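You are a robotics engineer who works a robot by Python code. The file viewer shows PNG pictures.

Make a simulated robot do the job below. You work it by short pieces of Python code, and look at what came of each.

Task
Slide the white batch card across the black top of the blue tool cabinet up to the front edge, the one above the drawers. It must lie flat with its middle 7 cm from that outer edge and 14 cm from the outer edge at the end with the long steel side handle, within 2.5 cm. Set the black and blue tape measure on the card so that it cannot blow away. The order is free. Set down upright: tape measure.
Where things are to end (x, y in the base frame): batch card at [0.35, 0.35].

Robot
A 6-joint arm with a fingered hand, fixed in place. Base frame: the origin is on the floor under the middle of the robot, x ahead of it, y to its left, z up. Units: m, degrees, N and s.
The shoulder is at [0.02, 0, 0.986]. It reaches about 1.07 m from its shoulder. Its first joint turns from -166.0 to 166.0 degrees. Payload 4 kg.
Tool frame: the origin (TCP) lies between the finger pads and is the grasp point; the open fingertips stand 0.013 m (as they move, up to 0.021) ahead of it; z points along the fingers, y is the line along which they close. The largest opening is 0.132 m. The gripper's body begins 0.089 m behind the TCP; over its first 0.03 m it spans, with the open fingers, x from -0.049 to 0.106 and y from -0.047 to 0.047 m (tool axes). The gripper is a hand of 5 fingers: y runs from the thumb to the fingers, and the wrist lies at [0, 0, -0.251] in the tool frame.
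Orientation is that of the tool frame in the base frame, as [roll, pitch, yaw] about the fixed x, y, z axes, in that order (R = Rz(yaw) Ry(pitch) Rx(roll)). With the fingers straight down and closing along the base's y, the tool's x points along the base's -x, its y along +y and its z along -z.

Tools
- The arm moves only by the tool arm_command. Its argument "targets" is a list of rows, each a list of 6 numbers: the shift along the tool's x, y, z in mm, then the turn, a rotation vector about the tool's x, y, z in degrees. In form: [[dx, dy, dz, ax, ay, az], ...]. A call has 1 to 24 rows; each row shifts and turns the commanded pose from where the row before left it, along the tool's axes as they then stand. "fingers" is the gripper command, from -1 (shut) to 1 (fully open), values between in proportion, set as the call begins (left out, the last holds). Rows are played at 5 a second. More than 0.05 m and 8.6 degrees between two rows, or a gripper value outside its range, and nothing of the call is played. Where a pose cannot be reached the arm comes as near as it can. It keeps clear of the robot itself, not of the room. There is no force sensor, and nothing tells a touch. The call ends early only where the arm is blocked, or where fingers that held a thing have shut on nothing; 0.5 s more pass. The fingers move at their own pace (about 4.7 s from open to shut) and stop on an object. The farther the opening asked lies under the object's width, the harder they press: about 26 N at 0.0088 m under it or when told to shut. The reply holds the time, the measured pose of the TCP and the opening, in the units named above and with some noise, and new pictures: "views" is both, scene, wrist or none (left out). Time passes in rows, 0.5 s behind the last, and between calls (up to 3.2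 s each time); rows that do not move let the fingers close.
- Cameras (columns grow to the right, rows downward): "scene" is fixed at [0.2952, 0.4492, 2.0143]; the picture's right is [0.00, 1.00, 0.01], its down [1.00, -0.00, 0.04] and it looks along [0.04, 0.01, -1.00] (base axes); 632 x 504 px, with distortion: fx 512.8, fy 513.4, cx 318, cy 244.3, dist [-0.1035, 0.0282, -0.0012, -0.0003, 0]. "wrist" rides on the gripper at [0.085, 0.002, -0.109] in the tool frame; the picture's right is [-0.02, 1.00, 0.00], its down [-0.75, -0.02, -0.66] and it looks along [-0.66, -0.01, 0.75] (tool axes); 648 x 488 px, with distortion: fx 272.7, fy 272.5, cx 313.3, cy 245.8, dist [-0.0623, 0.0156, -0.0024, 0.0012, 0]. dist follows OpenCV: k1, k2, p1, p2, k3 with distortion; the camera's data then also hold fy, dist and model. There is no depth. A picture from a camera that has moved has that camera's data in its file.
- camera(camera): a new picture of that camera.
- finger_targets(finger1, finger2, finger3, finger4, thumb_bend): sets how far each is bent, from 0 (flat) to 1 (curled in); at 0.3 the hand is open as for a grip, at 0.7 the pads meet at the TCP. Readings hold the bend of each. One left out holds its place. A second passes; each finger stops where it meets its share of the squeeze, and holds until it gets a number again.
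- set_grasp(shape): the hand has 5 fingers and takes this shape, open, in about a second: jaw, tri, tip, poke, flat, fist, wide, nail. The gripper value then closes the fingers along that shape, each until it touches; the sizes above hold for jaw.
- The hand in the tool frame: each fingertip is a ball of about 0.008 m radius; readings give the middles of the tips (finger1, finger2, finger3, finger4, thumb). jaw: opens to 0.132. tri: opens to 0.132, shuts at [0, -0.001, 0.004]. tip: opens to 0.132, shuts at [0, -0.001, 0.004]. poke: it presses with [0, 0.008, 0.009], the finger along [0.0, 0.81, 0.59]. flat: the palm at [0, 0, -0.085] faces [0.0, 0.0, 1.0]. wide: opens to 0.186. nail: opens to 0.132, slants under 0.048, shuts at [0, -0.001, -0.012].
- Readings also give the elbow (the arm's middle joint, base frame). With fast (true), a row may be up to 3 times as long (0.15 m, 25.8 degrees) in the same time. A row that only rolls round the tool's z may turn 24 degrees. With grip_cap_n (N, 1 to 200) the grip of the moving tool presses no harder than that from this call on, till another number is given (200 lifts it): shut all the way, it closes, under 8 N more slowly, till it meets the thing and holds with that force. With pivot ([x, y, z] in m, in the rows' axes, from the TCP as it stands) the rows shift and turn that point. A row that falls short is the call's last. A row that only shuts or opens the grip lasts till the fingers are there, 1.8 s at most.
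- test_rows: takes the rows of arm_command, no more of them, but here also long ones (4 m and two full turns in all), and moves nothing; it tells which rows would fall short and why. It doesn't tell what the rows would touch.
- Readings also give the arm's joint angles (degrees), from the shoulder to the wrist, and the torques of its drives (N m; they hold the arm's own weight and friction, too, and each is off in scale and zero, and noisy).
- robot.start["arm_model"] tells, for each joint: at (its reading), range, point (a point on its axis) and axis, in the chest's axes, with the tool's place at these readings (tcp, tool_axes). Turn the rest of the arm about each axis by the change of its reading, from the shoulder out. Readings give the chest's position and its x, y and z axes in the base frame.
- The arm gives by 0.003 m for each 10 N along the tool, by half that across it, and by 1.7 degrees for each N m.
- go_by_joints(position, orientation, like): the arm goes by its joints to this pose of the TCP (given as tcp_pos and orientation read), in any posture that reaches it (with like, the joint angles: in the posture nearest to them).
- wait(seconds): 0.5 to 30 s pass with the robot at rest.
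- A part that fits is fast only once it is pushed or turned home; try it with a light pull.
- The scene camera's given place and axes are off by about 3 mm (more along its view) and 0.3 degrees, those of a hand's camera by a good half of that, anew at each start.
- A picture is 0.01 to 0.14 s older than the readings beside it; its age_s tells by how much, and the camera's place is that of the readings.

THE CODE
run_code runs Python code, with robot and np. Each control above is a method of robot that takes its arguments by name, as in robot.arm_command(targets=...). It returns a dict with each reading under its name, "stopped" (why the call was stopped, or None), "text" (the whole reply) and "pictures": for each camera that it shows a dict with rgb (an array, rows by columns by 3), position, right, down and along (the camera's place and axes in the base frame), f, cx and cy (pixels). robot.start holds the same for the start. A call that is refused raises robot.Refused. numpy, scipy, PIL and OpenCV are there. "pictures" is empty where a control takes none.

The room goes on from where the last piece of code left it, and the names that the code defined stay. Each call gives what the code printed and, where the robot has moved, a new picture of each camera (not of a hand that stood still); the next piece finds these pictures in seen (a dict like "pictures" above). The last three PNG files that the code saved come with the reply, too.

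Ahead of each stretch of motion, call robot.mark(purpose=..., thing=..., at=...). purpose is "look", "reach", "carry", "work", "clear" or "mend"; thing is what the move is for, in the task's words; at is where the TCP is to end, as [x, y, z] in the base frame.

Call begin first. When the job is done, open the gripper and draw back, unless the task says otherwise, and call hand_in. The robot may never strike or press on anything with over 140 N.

Request:
begin()

```text
The code runs in /workdir/runs/start0.
t: 0.0
tcp_pos: [0.4409, 0.0503, 1.2219]
orientation: [-180.0, 0.0, -180.0]
gripper_width: 0.1319
shape: jaw
bend: [0.3, 0.3, 0.3, 0.3, 0.3]
fingertips: [[0.0349, 0.0737, 0.0049], [0.0122, 0.074, 0.0045], [-0.0122, 0.0733, 0.0051], [-0.0342, 0.0734, 0.0056], [-0.0001, -0.0766, 0.0032]]
joint angles: [-6.8, 3.2, 0.0, 87.3, -0.5, 89.5, -82.7]
joint torques: [-0.29, -12.89, 1.09, -8.38, 0.07, 0.04, -0.11]
elbow: [0.0861, 0.0061, 1.4366]
chest position: [-0.0007, -0.0003, 0.9855]
chest axes: [[1.0, 0.0, 0.0], [0.0, 1.0, 0.0], [0.0, 0.0, 1.0]]
at 0 s; pictures: scene, wrist
```

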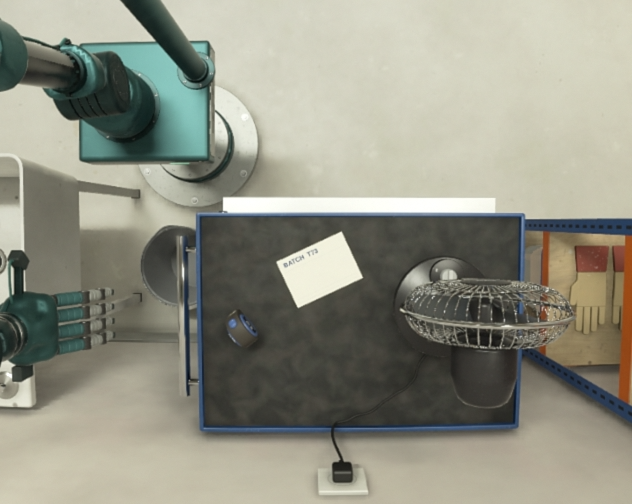

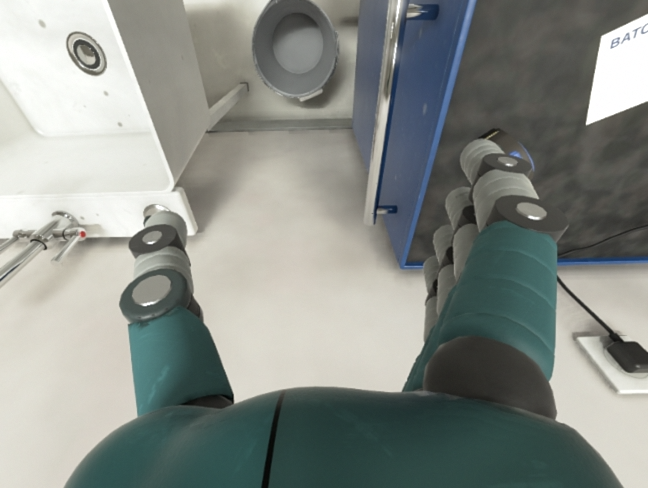

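```python
import cv2, json
from PIL import Image
st=robot.start
print(st.keys())
for k,v in st['pictures'].items():
    print(k,{a:(b if a!='rgb' else b.shape) for a,b in v.items()})
print(st['arm_model'])
s=st['pictures']['scene']['rgb']; w=st['pictures']['wrist']['rgb']
Image.fromarray(s).crop((160,170,600,480)).resize((1760,1240),Image.BICUBIC).save('s0.png')
Image.fromarray(s).crop((200,290,290,370)).resize((1080,960),Image.BICUBIC).save('s1.png')
Image.fromarray(w).crop((340,0,648,300)).resize((1232,1200),Image.BICUBIC).save('w0.png')
```

```text
dict_keys(['stopped', 'text', 't', 'tcp_pos', 'orientation', 'gripper_width', 'shape', 'bend', 'fingertips', 'joint angles', 'joint torques', 'elbow', 'chest position', 'chest axes', 'pictures', 'arm_model'])
scene {'position': array([0.2952, 0.4492, 2.0143]), 'right': array([0.    , 0.9999, 0.0134]), 'down': array([ 9.991e-01, -6.000e-04,  4.200e-02]), 'along': array([ 0.042 ,  0.0134, -0.999 ]), 'f': 512.8, 'cx': 318.0, 'cy': 244.3, 'fy': 513.4, 'dist': array([-0.1035,  0.0282, -0.0012, -0.0003,  0.    ]), 'model': 'radial', 'age_s': 0.084, 'rgb': (504, 632, 3)}
wrist {'position': array([0.3531, 0.0519, 1.333 ]), 'right': array([0.0207, 0.9998, 0.001 ]), 'down': array([ 0.7526, -0.0162,  0.6583]), 'along': array([ 0.6581, -0.0129, -0.7528]), 'f': 272.7, 'cx': 313.3, 'cy': 245.8, 'fy': 272.5, 'dist': array([-0.0623,  0.0156, -0.0024,  0.0012,  0.    ]), 'model': 'radial', 'age_s': 0.041, 'rgb': (488, 648, 3)}
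{'at': [-6.76, 3.2, 0.0, 87.35, -0.53, 89.45, -82.7], 'range': [[-164.0, 164.0], [-84.0, 118.0], [0.0, 0.0], [2.0, 147.0], [-84.0, 84.0], [-115.0, 115.0], [-172.0, 172.0]], 'point': [[0.02, 0.0, -0.1761], [0.02, 0.0, 0.0], [0.0276, 0.0009, 0.1362], [0.0852, 0.0077, 0.4518], [0.3569, 0.04, 0.4895], [0.4402, 0.0506, 0.4887], [0.4402, 0.0506, 0.4187]], 'axis': [[0.0, 0.0, -1.0], [-0.1178, 0.993, 0.0], [0.0, 0.0, 0.0], [-0.1178, 0.993, 0.0], [-0.0094, -0.0011, -1.0], [-0.127, 0.9919, 0.0001], [0.0, 0.0001, -1.0]], 'slides': [False, False, False, False, False, False, False], 'tcp': [0.4403, 0.0507, 0.2374], 'tool_axes': [[-1.0, 0.0001, 0.0], [0.0001, 1.0, 0.0001], [0.0, 0.0001, -1.0]]}
at 0 s; pictures: s0.png, s1.png, w0.png
```

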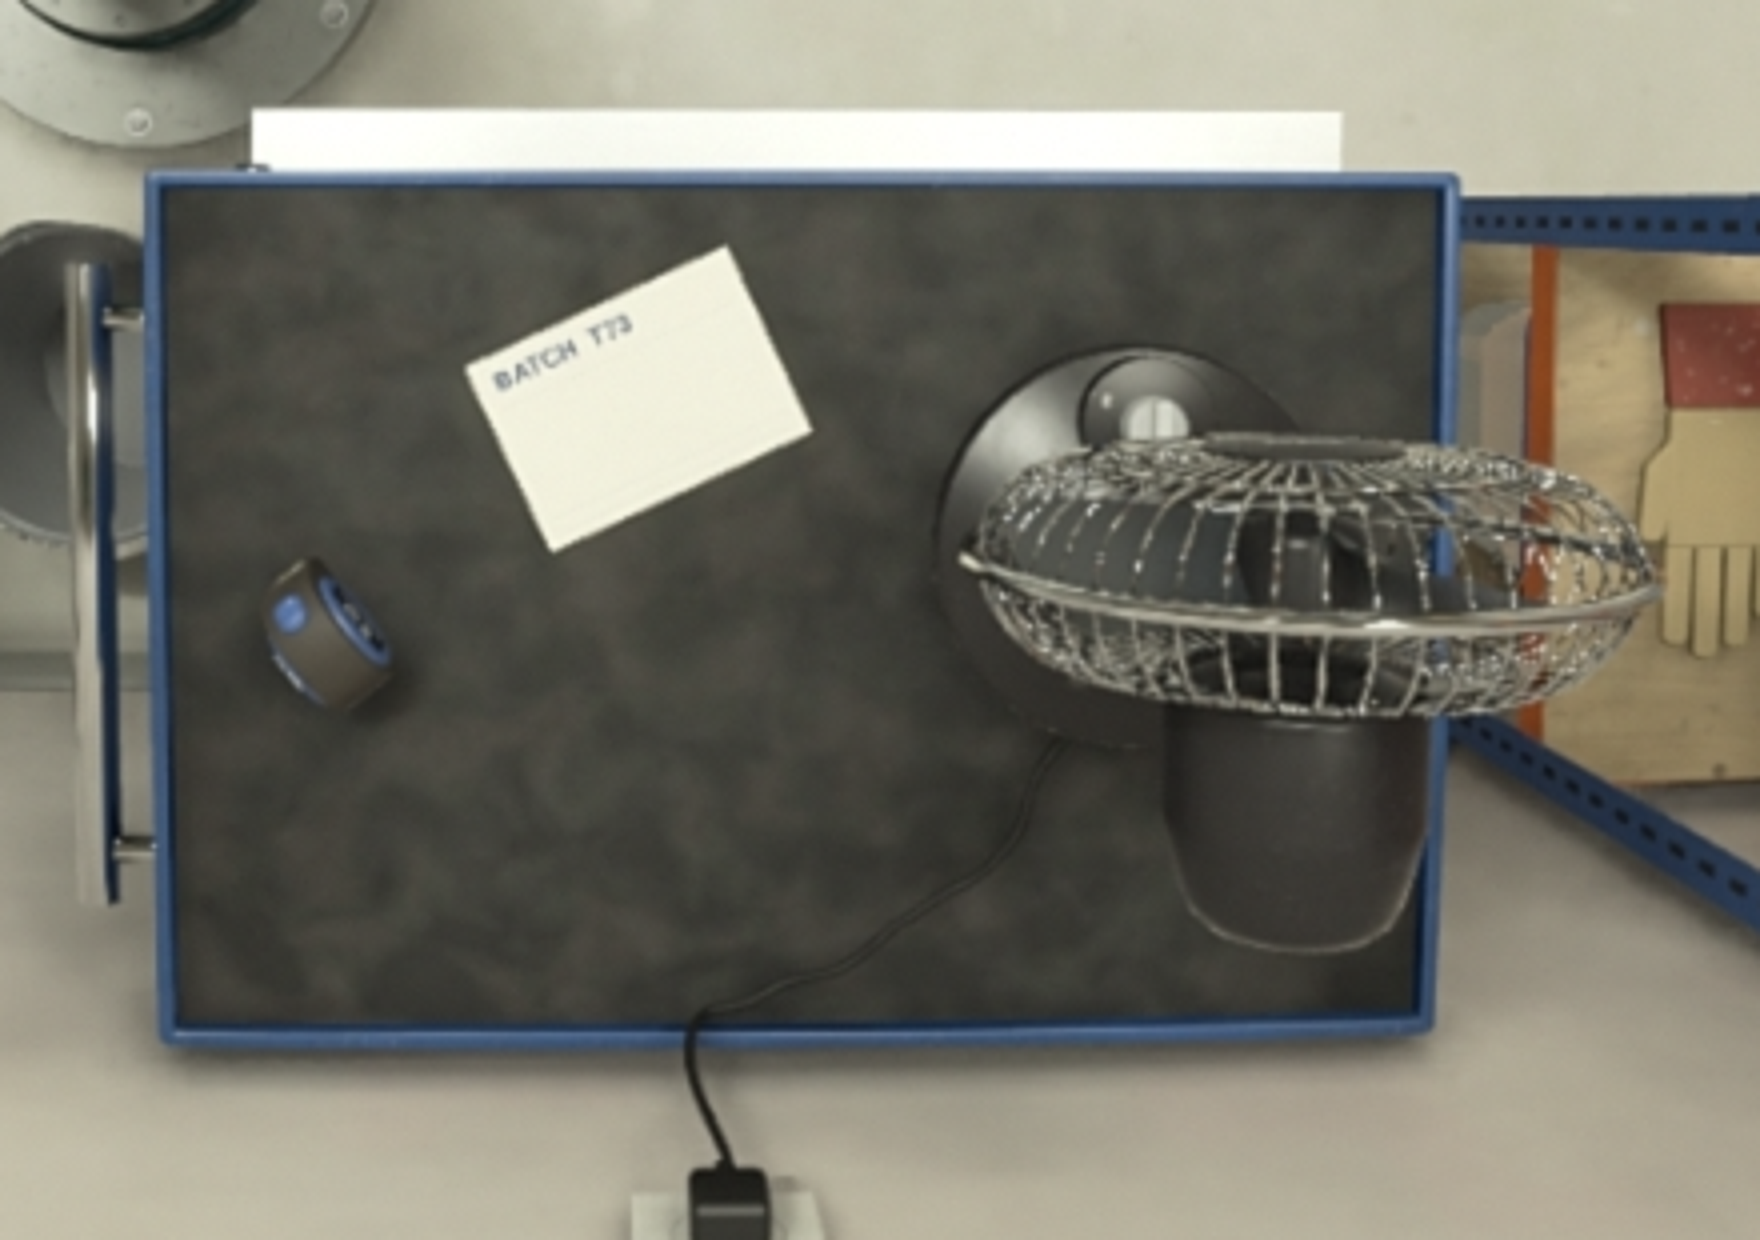

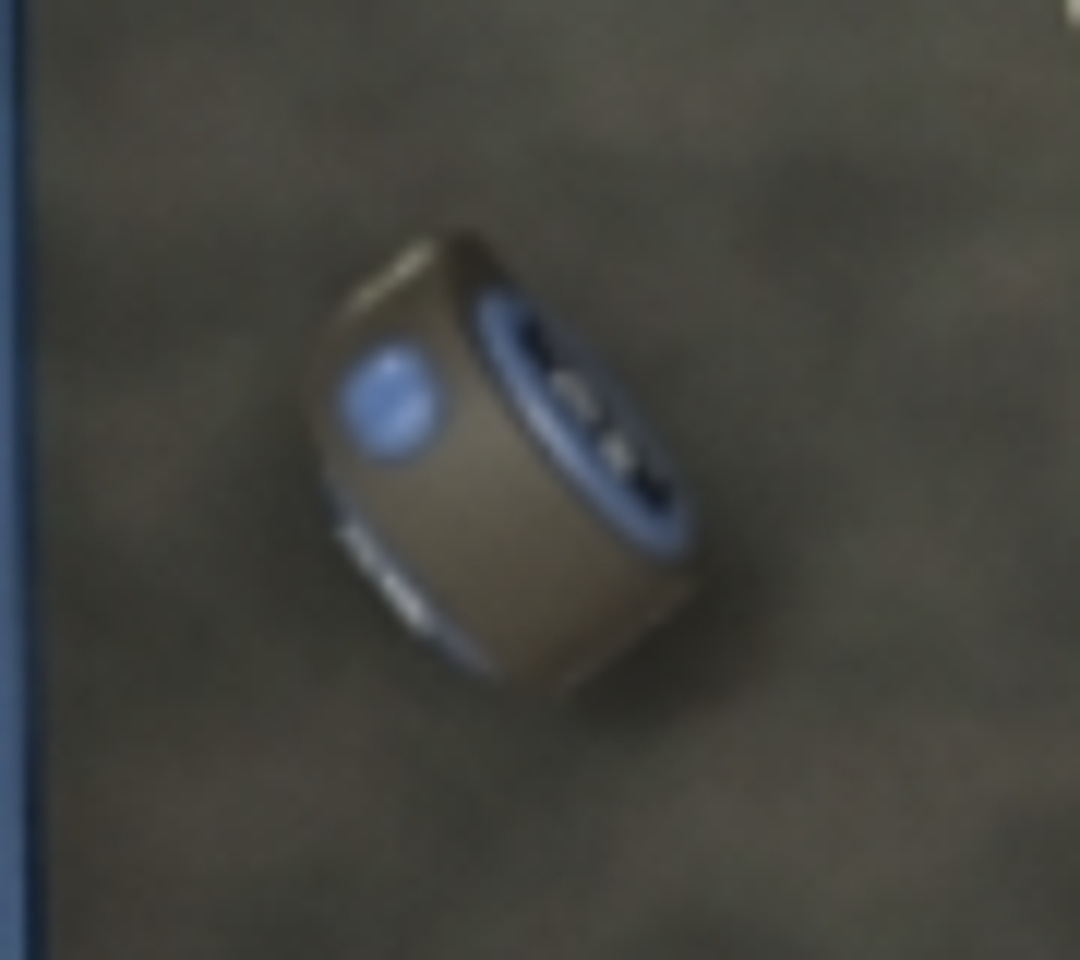

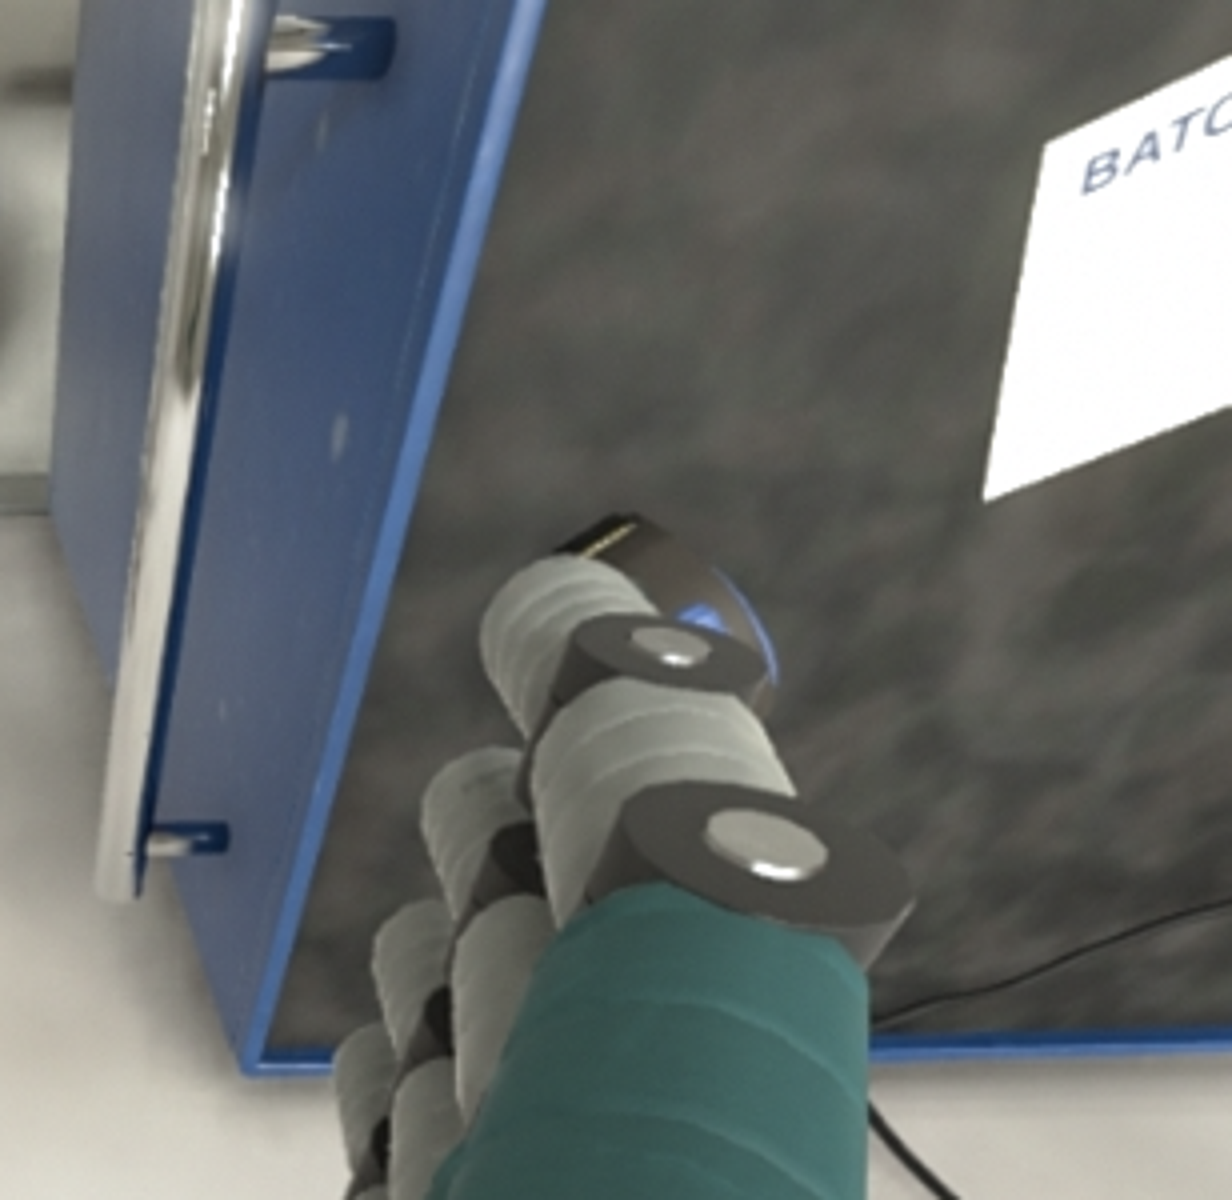

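```python
from scipy.spatial.transform import Rotation as Rot
def K(c): return np.array([[c['f'],0,c['cx']],[0,c['fy'],c['cy']],[0,0,1.]])
def ray(c,u,v):
    p=cv2.undistortPointsIter(np.array([[[u,v]]],float),K(c),np.array(c['dist']),None,None,(3,100,1e-10))[0,0]
    d=p[0]*c['right']+p[1]*c['down']+c['along']; return d/np.linalg.norm(d)
def onz(c,u,v,z):
    d=ray(c,u,v); return c['position']+d*(z-c['position'][2])/d[2]
def proj(c,P):
    P=np.atleast_2d(P)-c['position']
    Q=np.stack([P@c['right'],P@c['down'],P@c['along']],1)
    return cv2.projectPoints(Q,np.zeros(3),np.zeros(3),K(c),np.array(c['dist']))[0][:,0]
def tri(obs):
    A=np.zeros((3,3));b=np.zeros(3)
    for c,u,v in obs:
        d=ray(c,u,v);M=np.eye(3)-np.outer(d,d);A+=M;b+=M@c['position']
    P=np.linalg.solve(A,b)
    return P,[np.round(proj(c,P)[0]-[u,v],2) for c,u,v in obs]
S0=st['pictures']['scene'];W0=st['pictures']['wrist']
np.set_printoptions(precision=4,suppress=True)
for a,b in [((276,261),(600.75,35.25)),((297.75,307.75),(585.5,125)),((200,431),(400.3,268.8))]:
    print(tri([(S0,*a),(W0,*b)]))
for z in (0.93,0.95,0.97,1.0):
    print(z)
    for p in [(276,261),(341.3,230.5),(362.8,277),(297.75,307.75),(196,212.5),(524.5,213),(518,428),(200,431)]:
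        print(p,onz(S0,*p,z))
```

```text
(array([0.3737, 0.3766, 0.9577]), [array([-0.  , -0.19]), array([-0.23,  0.44])])
(array([0.4707, 0.4214, 0.9588]), [array([ 0.03, -0.2 ]), array([-0.18,  0.31])])
(array([0.7343, 0.2133, 0.9675]), [array([-0.41,  0.47]), array([ 0.41, -0.5 ])])
0.93
(276, 261) [0.3761 0.3747 0.93  ]
(341.3, 230.5) [0.3116 0.5131 0.93  ]
(362.8, 277) [0.4104 0.5591 0.93  ]
(297.75, 307.75) [0.4759 0.4206 0.93  ]
(196, 212.5) [0.2734 0.2055 0.93  ]
(524.5, 213) [0.2737 0.9098 0.93  ]
(518, 428) [0.7505 0.9093 0.93  ]
(200, 431) [0.749  0.2058 0.93  ]
0.95
(276, 261) [0.3746 0.3761 0.95  ]
(341.3, 230.5) [0.3113 0.5119 0.95  ]
(362.8, 277) [0.4083 0.5571 0.95  ]
(297.75, 307.75) [0.4726 0.4211 0.95  ]
(196, 212.5) [0.2738 0.21   0.95  ]
(524.5, 213) [0.2741 0.9013 0.95  ]
(518, 428) [0.7421 0.9009 0.95  ]
(200, 431) [0.7406 0.2103 0.95  ]
0.97
(276, 261) [0.3731 0.3775 0.97  ]
(341.3, 230.5) [0.311  0.5107 0.97  ]
(362.8, 277) [0.4062 0.555  0.97  ]
(297.75, 307.75) [0.4693 0.4216 0.97  ]
(196, 212.5) [0.2742 0.2145 0.97  ]
(524.5, 213) [0.2745 0.8928 0.97  ]
(518, 428) [0.7337 0.8924 0.97  ]
(200, 431) [0.7322 0.2148 0.97  ]
1.0
(276, 261) [0.3709 0.3796 1.    ]
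(341.3, 230.5) [0.3106 0.5089 1.    ]
(362.8, 277) [0.403 0.552 1.   ]
(297.75, 307.75) [0.4643 0.4224 1.    ]
(196, 212.5) [0.2748 0.2212 1.    ]
(524.5, 213) [0.2751 0.88   1.    ]
(518, 428) [0.7211 0.8796 1.    ]
(200, 431) [0.7197 0.2215 1.    ]
at 0 s; pictures: none, as the robot has not moved
```

```python
def shots(cam,n):
    out=[]
    for i in range(n):
        r=robot.camera(camera=cam); out.append(r['pictures'][cam])
    return out,r
ss,r=shots('scene',6)
print(r['text'])
ws,r=shots('wrist',4)
print(r['text'])
def avg(L):
    c=dict(L[0]); c['rgb']=np.mean([x['rgb'].astype(float) for x in L],0)
    for k in ('position','right','down','along'): c[k]=np.mean([x[k] for x in L],0)
    return c
SA=avg(ss+[S0]);WA=avg(ws+[W0])
print([x['position'] for x in ws])
d=np.std([x['rgb'].astype(float).mean(2) for x in ss+[S0]],0)
Image.fromarray(np.clip(d*15,0,255).astype(np.uint8)).save('d.png')
def crop(c,box,s,name,gain=1.0):
    im=np.clip(c['rgb']*gain,0,255).astype(np.uint8)
    Image.fromarray(im).crop(box).resize(((box[2]-box[0])*s,(box[3]-box[1])*s),Image.BICUBIC).save(name)
crop(SA,(210,295,280,365),14,'s1.png',1.8)
crop(SA,(170,190,290,290),9,'s2.png',1.3)
```

```text
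taken
taken
[array([0.3531, 0.0519, 1.333 ]), array([0.3531, 0.0519, 1.333 ]), array([0.3531, 0.0519, 1.333 ]), array([0.3531, 0.0519, 1.333 ])]
at 0 s; pictures: d.png, s1.png, s2.png
```

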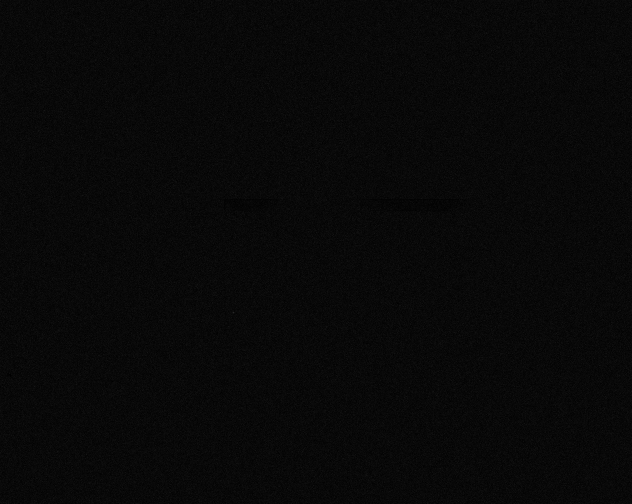

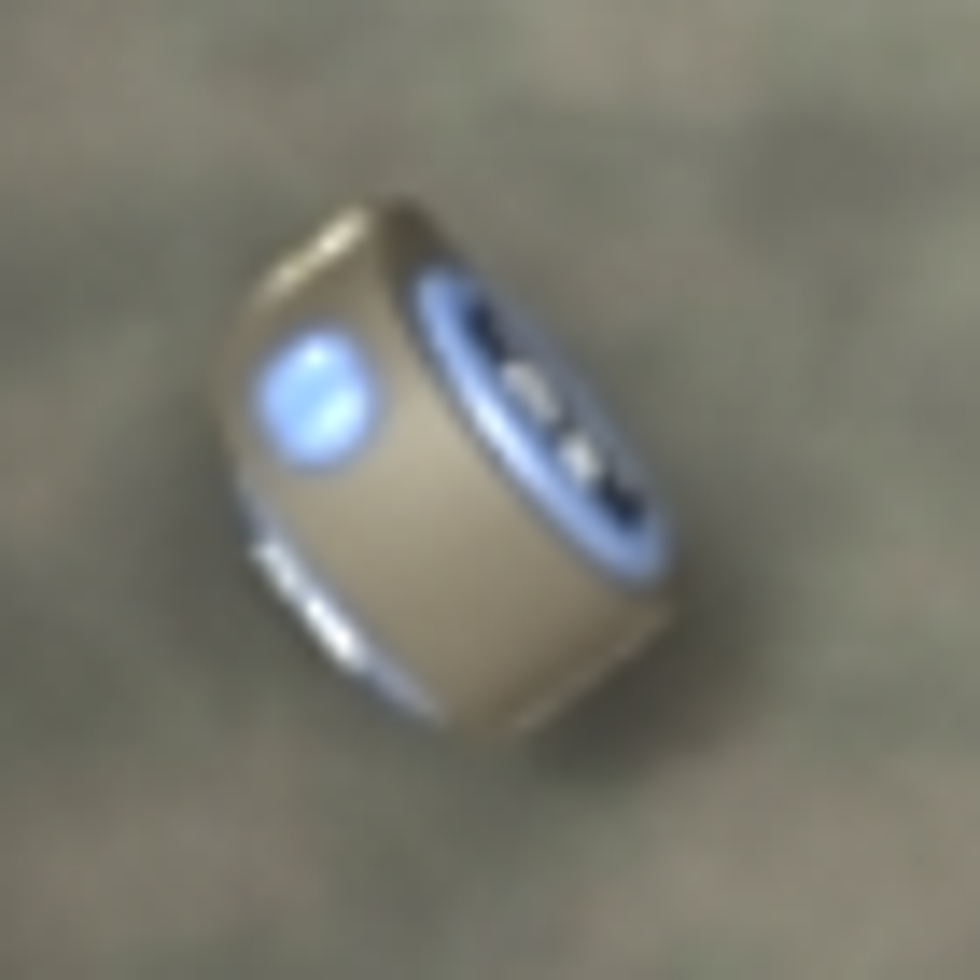

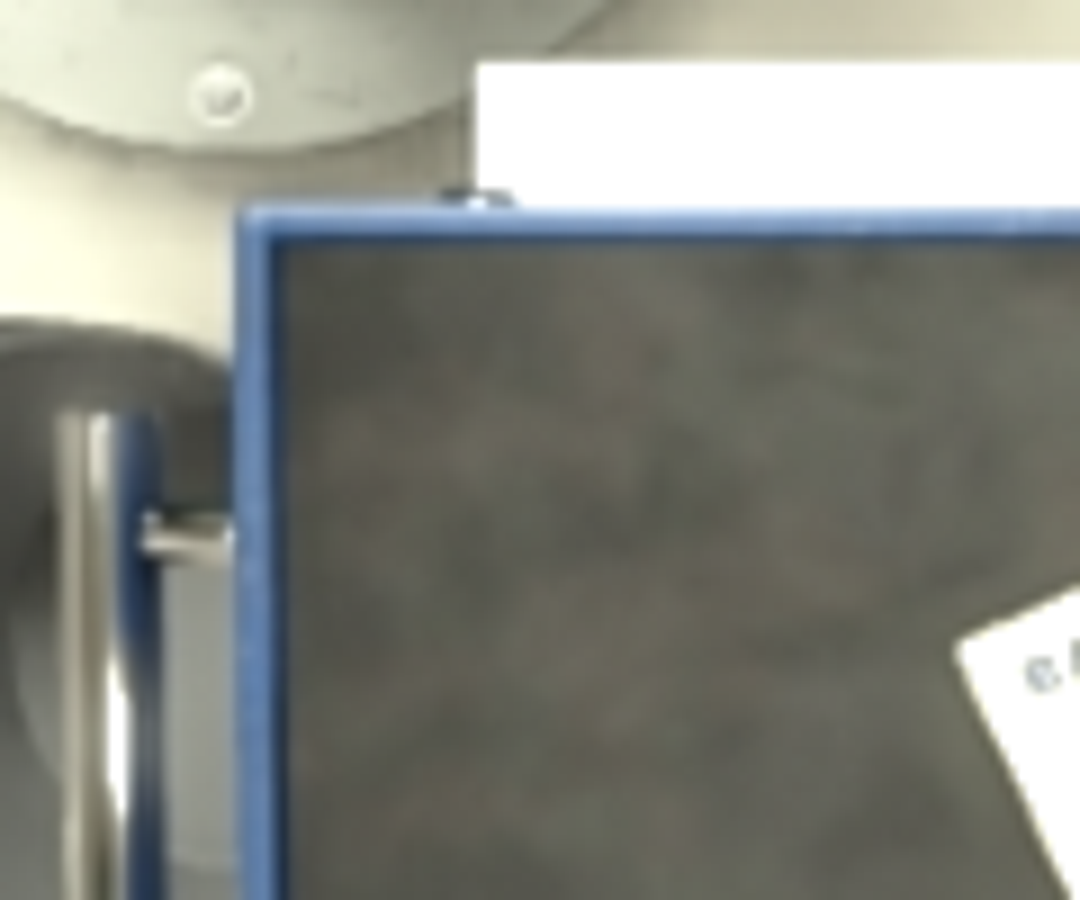

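```python
from scipy.ndimage import map_coordinates
def edge_pts(c,A,B,cen,n=30,half=5,t0=0.08,t1=0.92):
    g=np.asarray(c['rgb'],float).mean(2); out=[]
    pc=proj(c,cen)[0]
    for t in np.linspace(t0,t1,n):
        P=A+(B-A)*t; p=proj(c,P)[0]; q=proj(c,P+(B-A)*0.01)[0]
        d=(q-p)/np.linalg.norm(q-p); nn=np.array([-d[1],d[0]])
        if nn@(pc-p)<0: nn=-nn
        if not(half+2<p[0]<g.shape[1]-half-2 and half+2<p[1]<g.shape[0]-half-2): continue
        s=np.linspace(-half,half,20*half+1)
        v=map_coordinates(g,[p[1]+s*nn[1],p[0]+s*nn[0]],order=1)
        lo,hi=v[:10].mean(),v[-10:].mean()
        if hi-lo<90 or lo>125: continue
        i=np.argmax(v>(lo+hi)/2); out.append(p+nn*s[i])
    return np.array(out)
def card_fit(c,C,z,half=5):
    L=[];E=[]
    for i in range(4):
        e=edge_pts(c,C[i],C[(i+1)%4],C.mean(0),half=half);E.append(e)
        P=np.array([onz(c,*p,z)[:2] for p in e]).astype(np.float32)
        vx,vy,x0,y0=cv2.fitLine(P*1000,cv2.DIST_HUBER,0.3,0.001,0.001)[:,0]
        n=np.array([-vy,vx]);L.append((n,n@[x0/1000,y0/1000]))
    out=[]
    for i in range(4):
        a,b=L[i-1],L[i]; out.append([*np.linalg.solve([a[0],b[0]],[a[1],b[1]]),z])
    return np.array(out),E
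Z=0.958
C0=np.array([onz(SA,*p,Z) for p in [(276,261),(341.3,230.5),(362.8,277),(297.75,307.75)]])
C0,ES=card_fit(SA,C0,Z)
def cinfo(C):
    d=(C[1]-C[0])+(C[2]-C[3])
    return C.mean(0),np.degrees(np.arctan2(-d[0],d[1])),[round(float(np.linalg.norm(C[i]-C[(i+1)%4])),4) for i in range(4)]
print(C0,cinfo(C0))
R0=np.diag([-1.,1,-1])
def Ryaw(a): return Rot.from_euler('z',a,degrees=True).as_matrix()@R0
cmdP=np.array([0.4405,0.0505,1.2225]);cmdR=R0.copy()
def rows_of(poses,P=None,R=None):
    P=cmdP if P is None else P;R=cmdR if R is None else R;rows=[]
    for p,r in poses:
        rows.append([*map(float,R.T@(p-P)*1000),*map(float,Rot.from_matrix(R.T@r).as_rotvec(degrees=True))]);P,R=p,r
    return rows
def bez(ctrl,R1,n,rot_end=1.0):
    from math import comb
    ctrl=np.array([cmdP]+[np.array(c,float) for c in ctrl]);m=len(ctrl)-1
    u=np.linspace(0,1,400)
    pts=sum(comb(m,k)*((1-u)**(m-k)*u**k)[:,None]*ctrl[k] for k in range(m+1))
    L=np.r_[0,np.cumsum(np.linalg.norm(np.diff(pts,axis=0),axis=1))]+u*1e-9;L/=L[-1]
    rv=Rot.from_matrix(cmdR.T@R1).as_rotvec();out=[]
    for i in range(1,n+1):
        t=i/n;s=0.25*t+0.75*(1-np.cos(np.pi*t))/2
        p=np.array([np.interp(s,L,pts[:,k]) for k in range(3)])
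        out.append((p,cmdR@Rot.from_rotvec(rv*min(1,s/rot_end)).as_matrix()))
    return out
def play(poses,**kw):
    global cmdP,cmdR
    r=robot.arm_command(targets=rows_of(poses),**kw)
    cmdP,cmdR=poses[-1][0].copy(),poses[-1][1].copy()
    print(r['text']);print('stopped',r['stopped'],'cmd',cmdP);return r
cc,cyaw,_=cinfo(C0)
path1=bez([[0.395,0.44,1.19],[cc[0],cc[1],1.02]],Ryaw(cyaw),16,0.9)
print(np.round(rows_of(path1),1))
print(robot.test_rows(targets=rows_of(path1))['text'])
```

```text
[[0.3748 0.3756 0.958 ]
 [0.3119 0.5111 0.958 ]
 [0.4082 0.5559 0.958 ]
 [0.4709 0.4205 0.958 ]] (array([0.3914, 0.4658, 0.958 ]), np.float64(24.884221074446707), [0.1494, 0.1062, 0.1492, 0.1061])
[[ 1.3 11.2  1.   0.   0.  -0.6]
 [ 1.9 18.2  1.7  0.   0.  -1. ]
 [ 2.2 24.7  2.7  0.   0.  -1.4]
 [ 1.9 30.6  3.9  0.   0.  -1.7]
 [ 1.2 35.6  5.4  0.   0.  -2. ]
 [-0.1 39.3  7.3  0.   0.  -2.2]
 [-1.7 41.6  9.7  0.   0.  -2.4]
 [-3.4 42.2 12.4  0.   0.  -2.5]
 [-5.1 40.9 15.6  0.   0.  -2.5]
 [-6.3 37.6 19.1  0.   0.  -2.4]
 [-6.8 32.3 22.4  0.   0.  -2.2]
 [-6.3 25.2 24.8  0.   0.  -2. ]
 [-4.9 17.3 25.1  0.   0.  -1.7]
 [-3.2 10.1 22.6  0.   0.  -0.3]
 [-1.6  5.  17.6  0.   0.   0. ]
 [-0.6  2.  11.1  0.   0.   0. ]]
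every row is in reach
fingertips at the last pose, as now bent (base frame): [[0.328, 0.518, 1.016], [0.349, 0.528, 1.016], [0.371, 0.538, 1.016], [0.392, 0.548, 1.016], [0.423, 0.397, 1.018]]
at 0 s; pictures: scene, wrist
```

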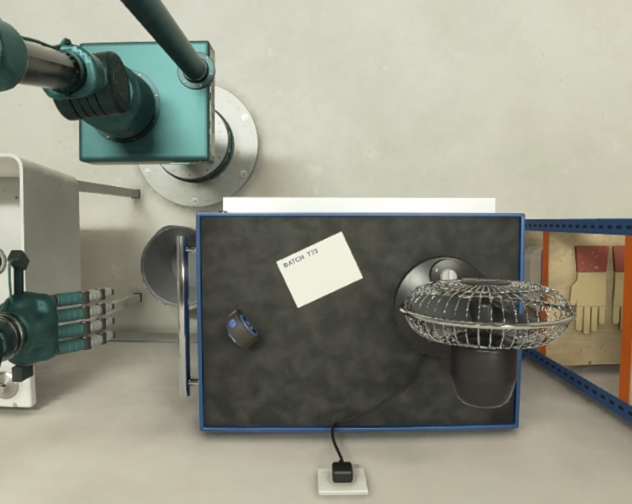

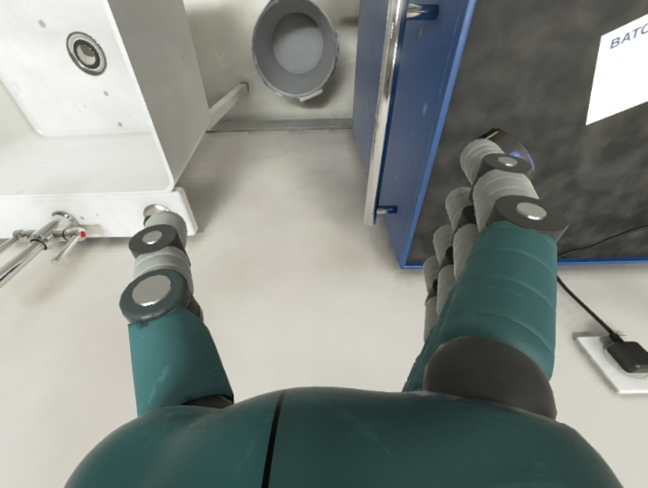

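```python
robot.mark(purpose="reach",thing="white batch card",at=[float(cc[0]),float(cc[1]),0.977])
r1=play(path1,fingers=0.2)
```

```text
t: 3.7
tcp_pos: [0.3922, 0.4648, 1.0205]
orientation: [-179.8, -0.1, -155.1]
gripper_width: 0.0783
shape: jaw
bend: [0.46, 0.46, 0.46, 0.46, 0.47]
fingertips: [[0.0347, 0.0473, 0.0047], [0.0116, 0.0473, 0.0049], [-0.0113, 0.0468, 0.0051], [-0.0351, 0.0465, 0.0047], [-0.0005, -0.0504, 0.0025]]
joint angles: [-51.4, 28.1, 0.0, 83.7, 0.0, 68.4, -63.5]
joint torques: [-0.18, -24.67, 1.21, -7.81, -0.04, -0.05, -0.08]
elbow: [0.1801, 0.1946, 1.3635]
joints allow a turn about the tool's z of: [230.0, -110.0]
chest position: [-0.0007, -0.0003, 0.9855]
chest axes: [[1.0, 0.0, 0.0], [0.0, 1.0, 0.0], [0.0, 0.0, 1.0]]
stopped None cmd [0.3914 0.4658 1.02  ]
at 4 s; pictures: scene, wrist
```

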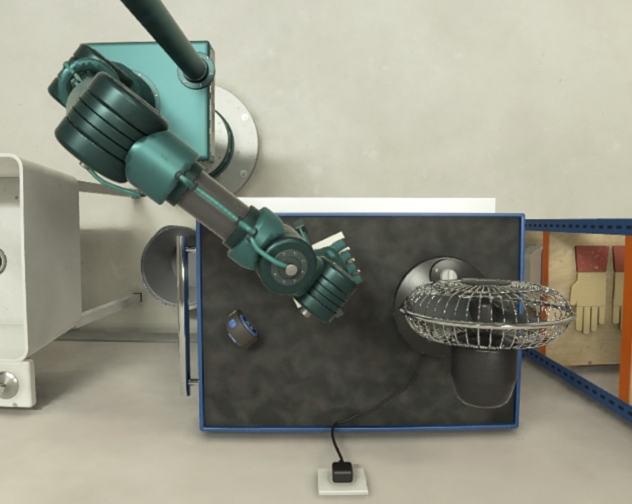

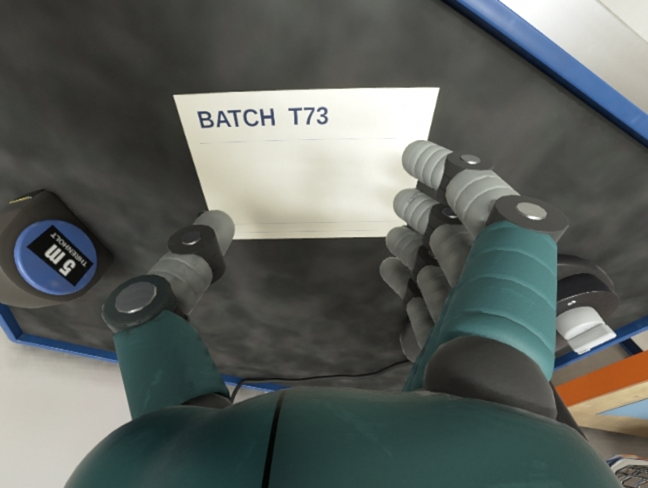

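```python
W1=seen['wrist'];S1=seen['scene']
print(W1['position'],proj(W1,C0))
for z in (0.95,0.955,0.96,0.965):
    a=onz(W1,173,95,z);b=onz(W1,439.5,87,z);c=onz(W1,310,238,z)
    d=(b-a)/np.linalg.norm(b-a)
    print(z,a,b,np.linalg.norm(a-b),np.linalg.norm(np.cross(d,c-a)))
p0=proj(SA,C0)
print(tri([(SA,*p0[0]),(W1,173,95),(WA,600.75,35.25)]))
print(tri([(W1,173,95),(WA,600.75,35.25)]))
print(tri([(SA,*p0[1]),(W1,439.5,87)]))
crop(W1,(150,70,470,260),4,'w1.png')
crop(W1,(0,170,140,330),7,'w2.png',1.5)
```

```text
[0.3142 0.4314 1.1306] [[182.932   91.7767]
 [444.9627  85.3897]
 [408.0209 232.9705]
 [224.794  235.6602]]
0.95 [0.3817 0.3676 0.95  ] [0.3138 0.5124 0.95  ] 0.15992625152006698 0.11383904772253692
0.955 [0.3799 0.3693 0.955 ] [0.3138 0.5101 0.955 ] 0.1554986144347939 0.11068735758625406
0.96 [0.378  0.3711 0.96  ] [0.3139 0.5079 0.96  ] 0.15107097734952063 0.10753566744997117
0.965 [0.3761 0.3729 0.965 ] [0.3139 0.5056 0.965 ] 0.14664334026424747 0.10438397731368838
(array([0.3746, 0.3738, 0.9631]), [array([-1.06,  0.11]), array([ 3.3 , -2.84]), array([0.56, 1.84])])
(array([0.3747, 0.3722, 0.9639]), [array([-0.14, -3.64]), array([-0.33,  1.97])])
(array([0.3129, 0.5115, 0.9518]), [array([0.03, 0.45]), array([ 0.96, -1.64])])
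at 4 s; pictures: w1.png, w2.png
```

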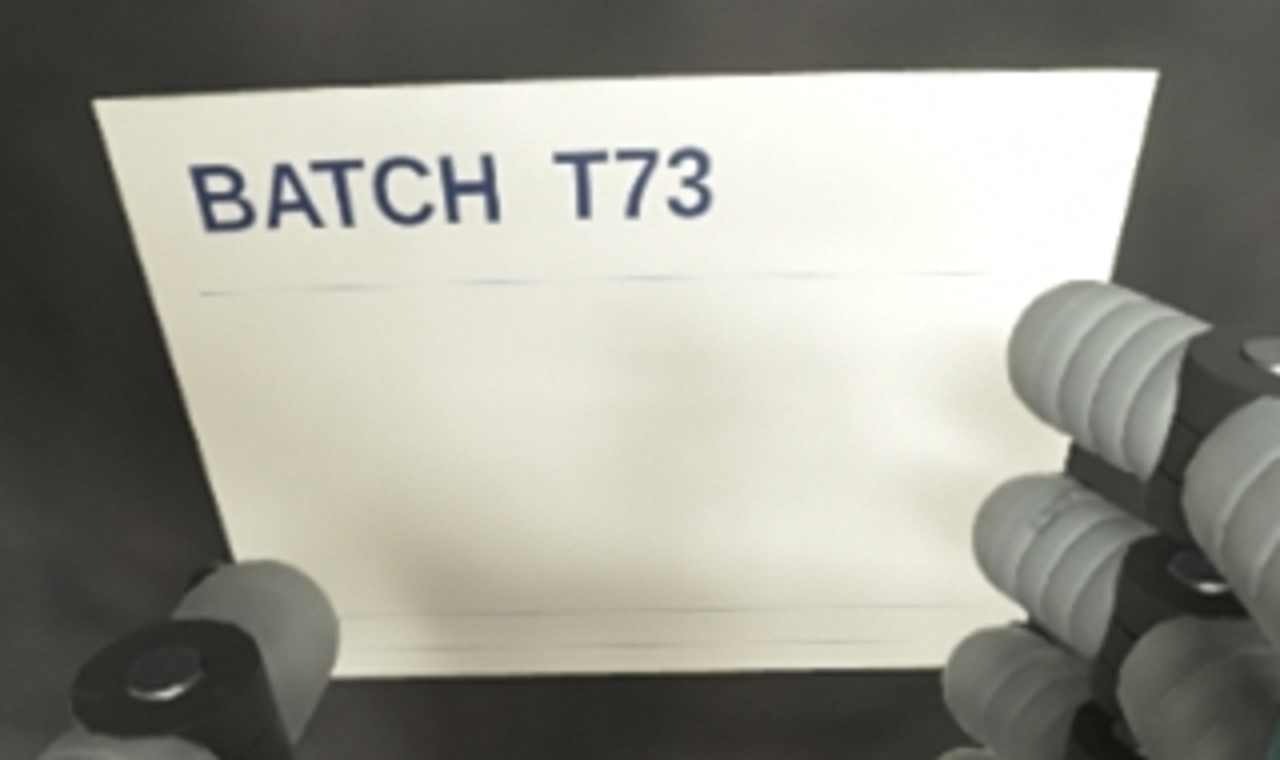

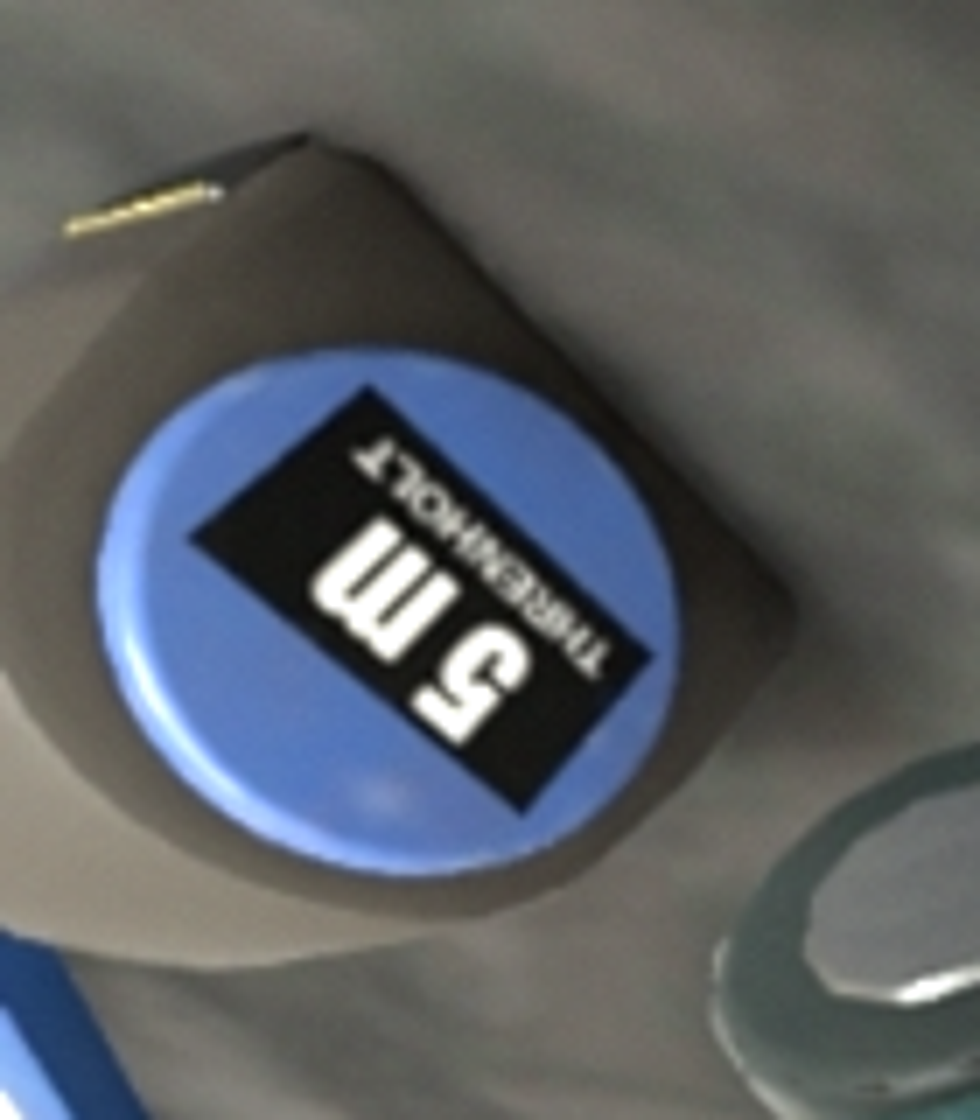

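```python
r2=play(bez([[0.392,0.4635,0.974]],Ryaw(cyaw),7),views='wrist')
```

```text
t: 5.5
tcp_pos: [0.3918, 0.4632, 0.9748]
orientation: [-179.9, -0.1, -155.1]
gripper_width: 0.0783
shape: jaw
bend: [0.46, 0.46, 0.46, 0.46, 0.47]
fingertips: [[0.0347, 0.0473, 0.0047], [0.0116, 0.0473, 0.0049], [-0.0113, 0.0468, 0.0051], [-0.0351, 0.0465, 0.0047], [-0.0005, -0.0504, 0.0025]]
joint angles: [-51.3, 29.8, 0.0, 88.5, -0.1, 61.9, -63.5]
joint torques: [-0.03, -23.8, 1.01, -7.06, 0.14, -0.05, -0.06]
elbow: [0.1808, 0.2036, 1.3584]
joints allow a turn about the tool's z of: [230.0, -110.0]
chest position: [-0.0007, -0.0003, 0.9855]
chest axes: [[1.0, 0.0, 0.0], [0.0, 1.0, 0.0], [0.0, 0.0, 1.0]]
stopped None cmd [0.392  0.4635 0.974 ]
at 5 s; pictures: scene, wrist
```

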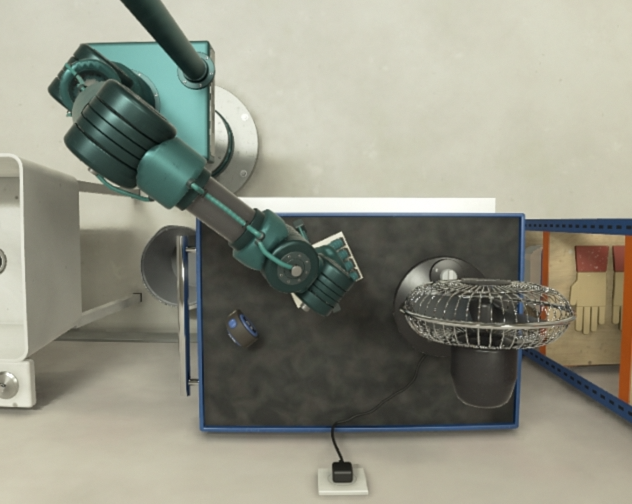

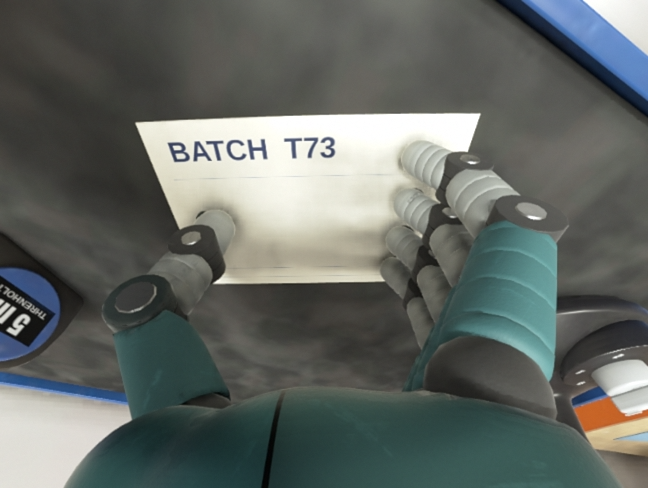

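```python
W2=seen['wrist'];S2=seen['scene']
crop(W2,(120,100,500,300),4,'w1.png')
print(W2['position'])
for z in (0.958,0.96,0.962,0.964):
    a=onz(W2,135,122,z);b=onz(W2,480.3,113,z);c=onz(W2,310,282.5,z)
    d=(b-a)/np.linalg.norm(b-a)
    print(z,a,b,np.linalg.norm(a-b),np.linalg.norm(np.cross(d,c-a)))
print(tri([(W1,172.5,94.5),(W2,135,122)]),tri([(W1,439.5,87),(W2,480.3,113)]))
```

```text
[0.3138 0.4305 1.0852]
0.958 [0.3794 0.3707 0.958 ] [0.3139 0.5114 0.958 ] 0.15521779263832125 0.11016928939109222
0.96 [0.3784 0.3716 0.96  ] [0.3139 0.5101 0.96  ] 0.15277726130753003 0.10843706785978571
0.962 [0.3774 0.3726 0.962 ] [0.3139 0.5088 0.962 ] 0.15033672997673883 0.10670484632847924
0.964 [0.3763 0.3735 0.964 ] [0.3139 0.5076 0.964 ] 0.14789619864594766 0.10497262479717274
(array([0.3783, 0.3711, 0.9597]), [array([0.65, 0.85]), array([-0.9 , -1.01])]) (array([0.3139, 0.5026, 0.9719]), [array([ 0.01, -0.02]), array([-0.06,  0.04])])
at 5 s; pictures: w1.png
```

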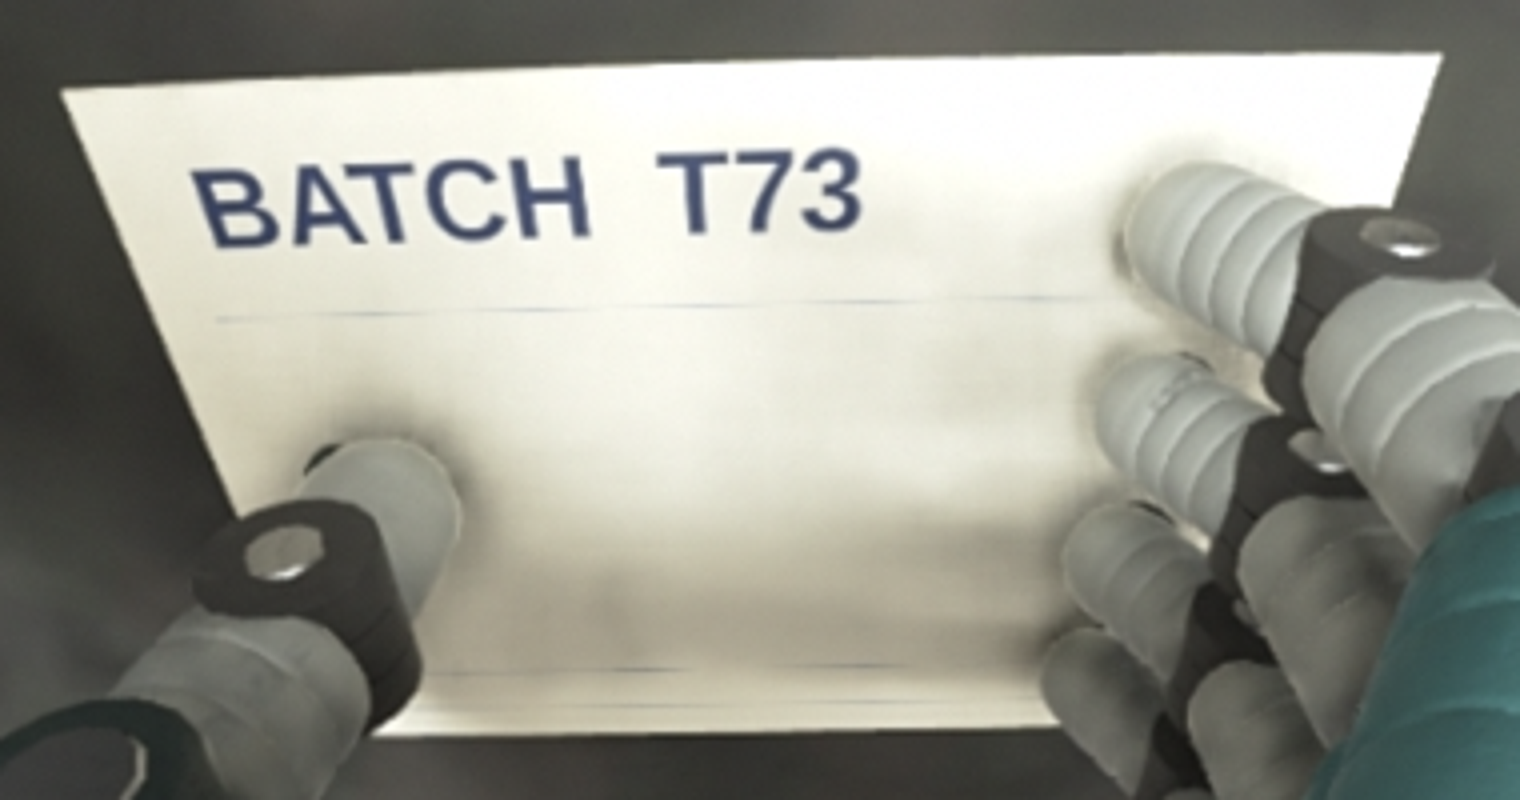

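```python
robot.mark(purpose="work",thing="white batch card",at=[0.349,0.352,0.973])
r3=play([(np.array([0.392,0.4635,0.972]),cmdR)],views='none')
```

```text
t: 6.1
tcp_pos: [0.393, 0.4645, 0.9746]
orientation: [179.8, -0.2, -155.1]
gripper_width: 0.0783
shape: jaw
bend: [0.46, 0.46, 0.46, 0.46, 0.47]
fingertips: [[0.0347, 0.0473, 0.0047], [0.0116, 0.0473, 0.0049], [-0.012, 0.0484, 0.0056], [-0.0351, 0.0465, 0.0047], [-0.0005, -0.0504, 0.0025]]
joint angles: [-51.1, 29.8, 0.0, 88.6, -0.6, 61.6, -63.4]
joint torques: [0.18, -22.79, 1.01, -6.38, 0.18, -0.23, -0.04]
elbow: [0.1851, 0.2021, 1.3603]
joints allow a turn about the tool's z of: [230.0, -110.0]
chest position: [-0.0007, -0.0004, 0.9855]
chest axes: [[1.0, 0.0, 0.0], [0.0, 1.0, 0.0001], [0.0, -0.0001, 1.0]]
stopped None cmd [0.392  0.4635 0.972 ]
at 6 s; pictures: scene, wrist
```

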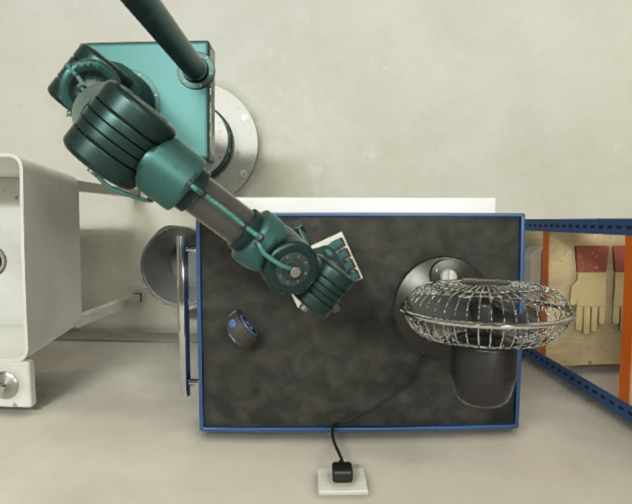

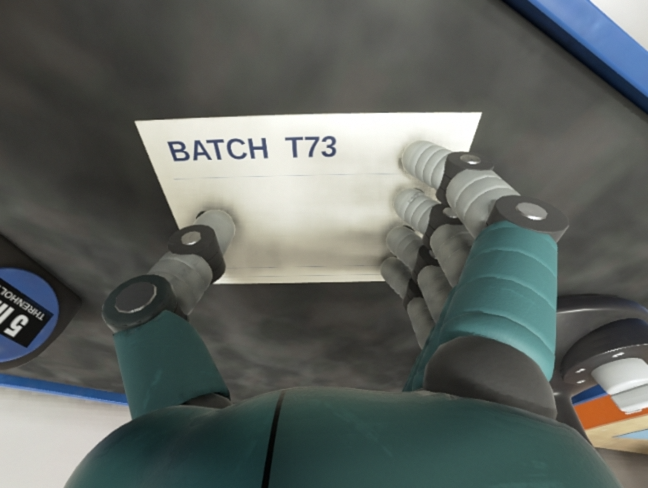

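```python
W3=seen['wrist']
goal=np.array([0.348,0.352,0.972])
mid=cmdP+(goal-cmdP)*0.45
r4=play(bez([mid],Ryaw(cyaw*0.5),8),views='none')
```

```text
t: 8.2
tcp_pos: [0.3725, 0.4128, 0.9743]
orientation: [179.6, 0.0, -167.5]
gripper_width: 0.0794
shape: jaw
bend: [0.46, 0.46, 0.46, 0.46, 0.46]
fingertips: [[0.0348, 0.048, 0.0045], [0.0119, 0.048, 0.0047], [-0.012, 0.0484, 0.0056], [-0.0351, 0.0482, 0.0047], [-0.0005, -0.0504, 0.0025]]
joint angles: [-49.4, 23.7, 0.0, 99.2, -0.5, 56.9, -52.7]
joint torques: [-0.34, -19.49, 0.74, -6.24, 0.36, 0.35, -0.15]
elbow: [0.1628, 0.1673, 1.3845]
joints allow a turn about the tool's z of: [220.0, -120.0]
chest position: [-0.0007, -0.0003, 0.9855]
chest axes: [[1.0, 0.0, 0.0], [0.0, 1.0, 0.0], [0.0, 0.0, 1.0]]
stopped None cmd [0.3722 0.4133 0.972 ]
at 8 s; pictures: scene, wrist
```

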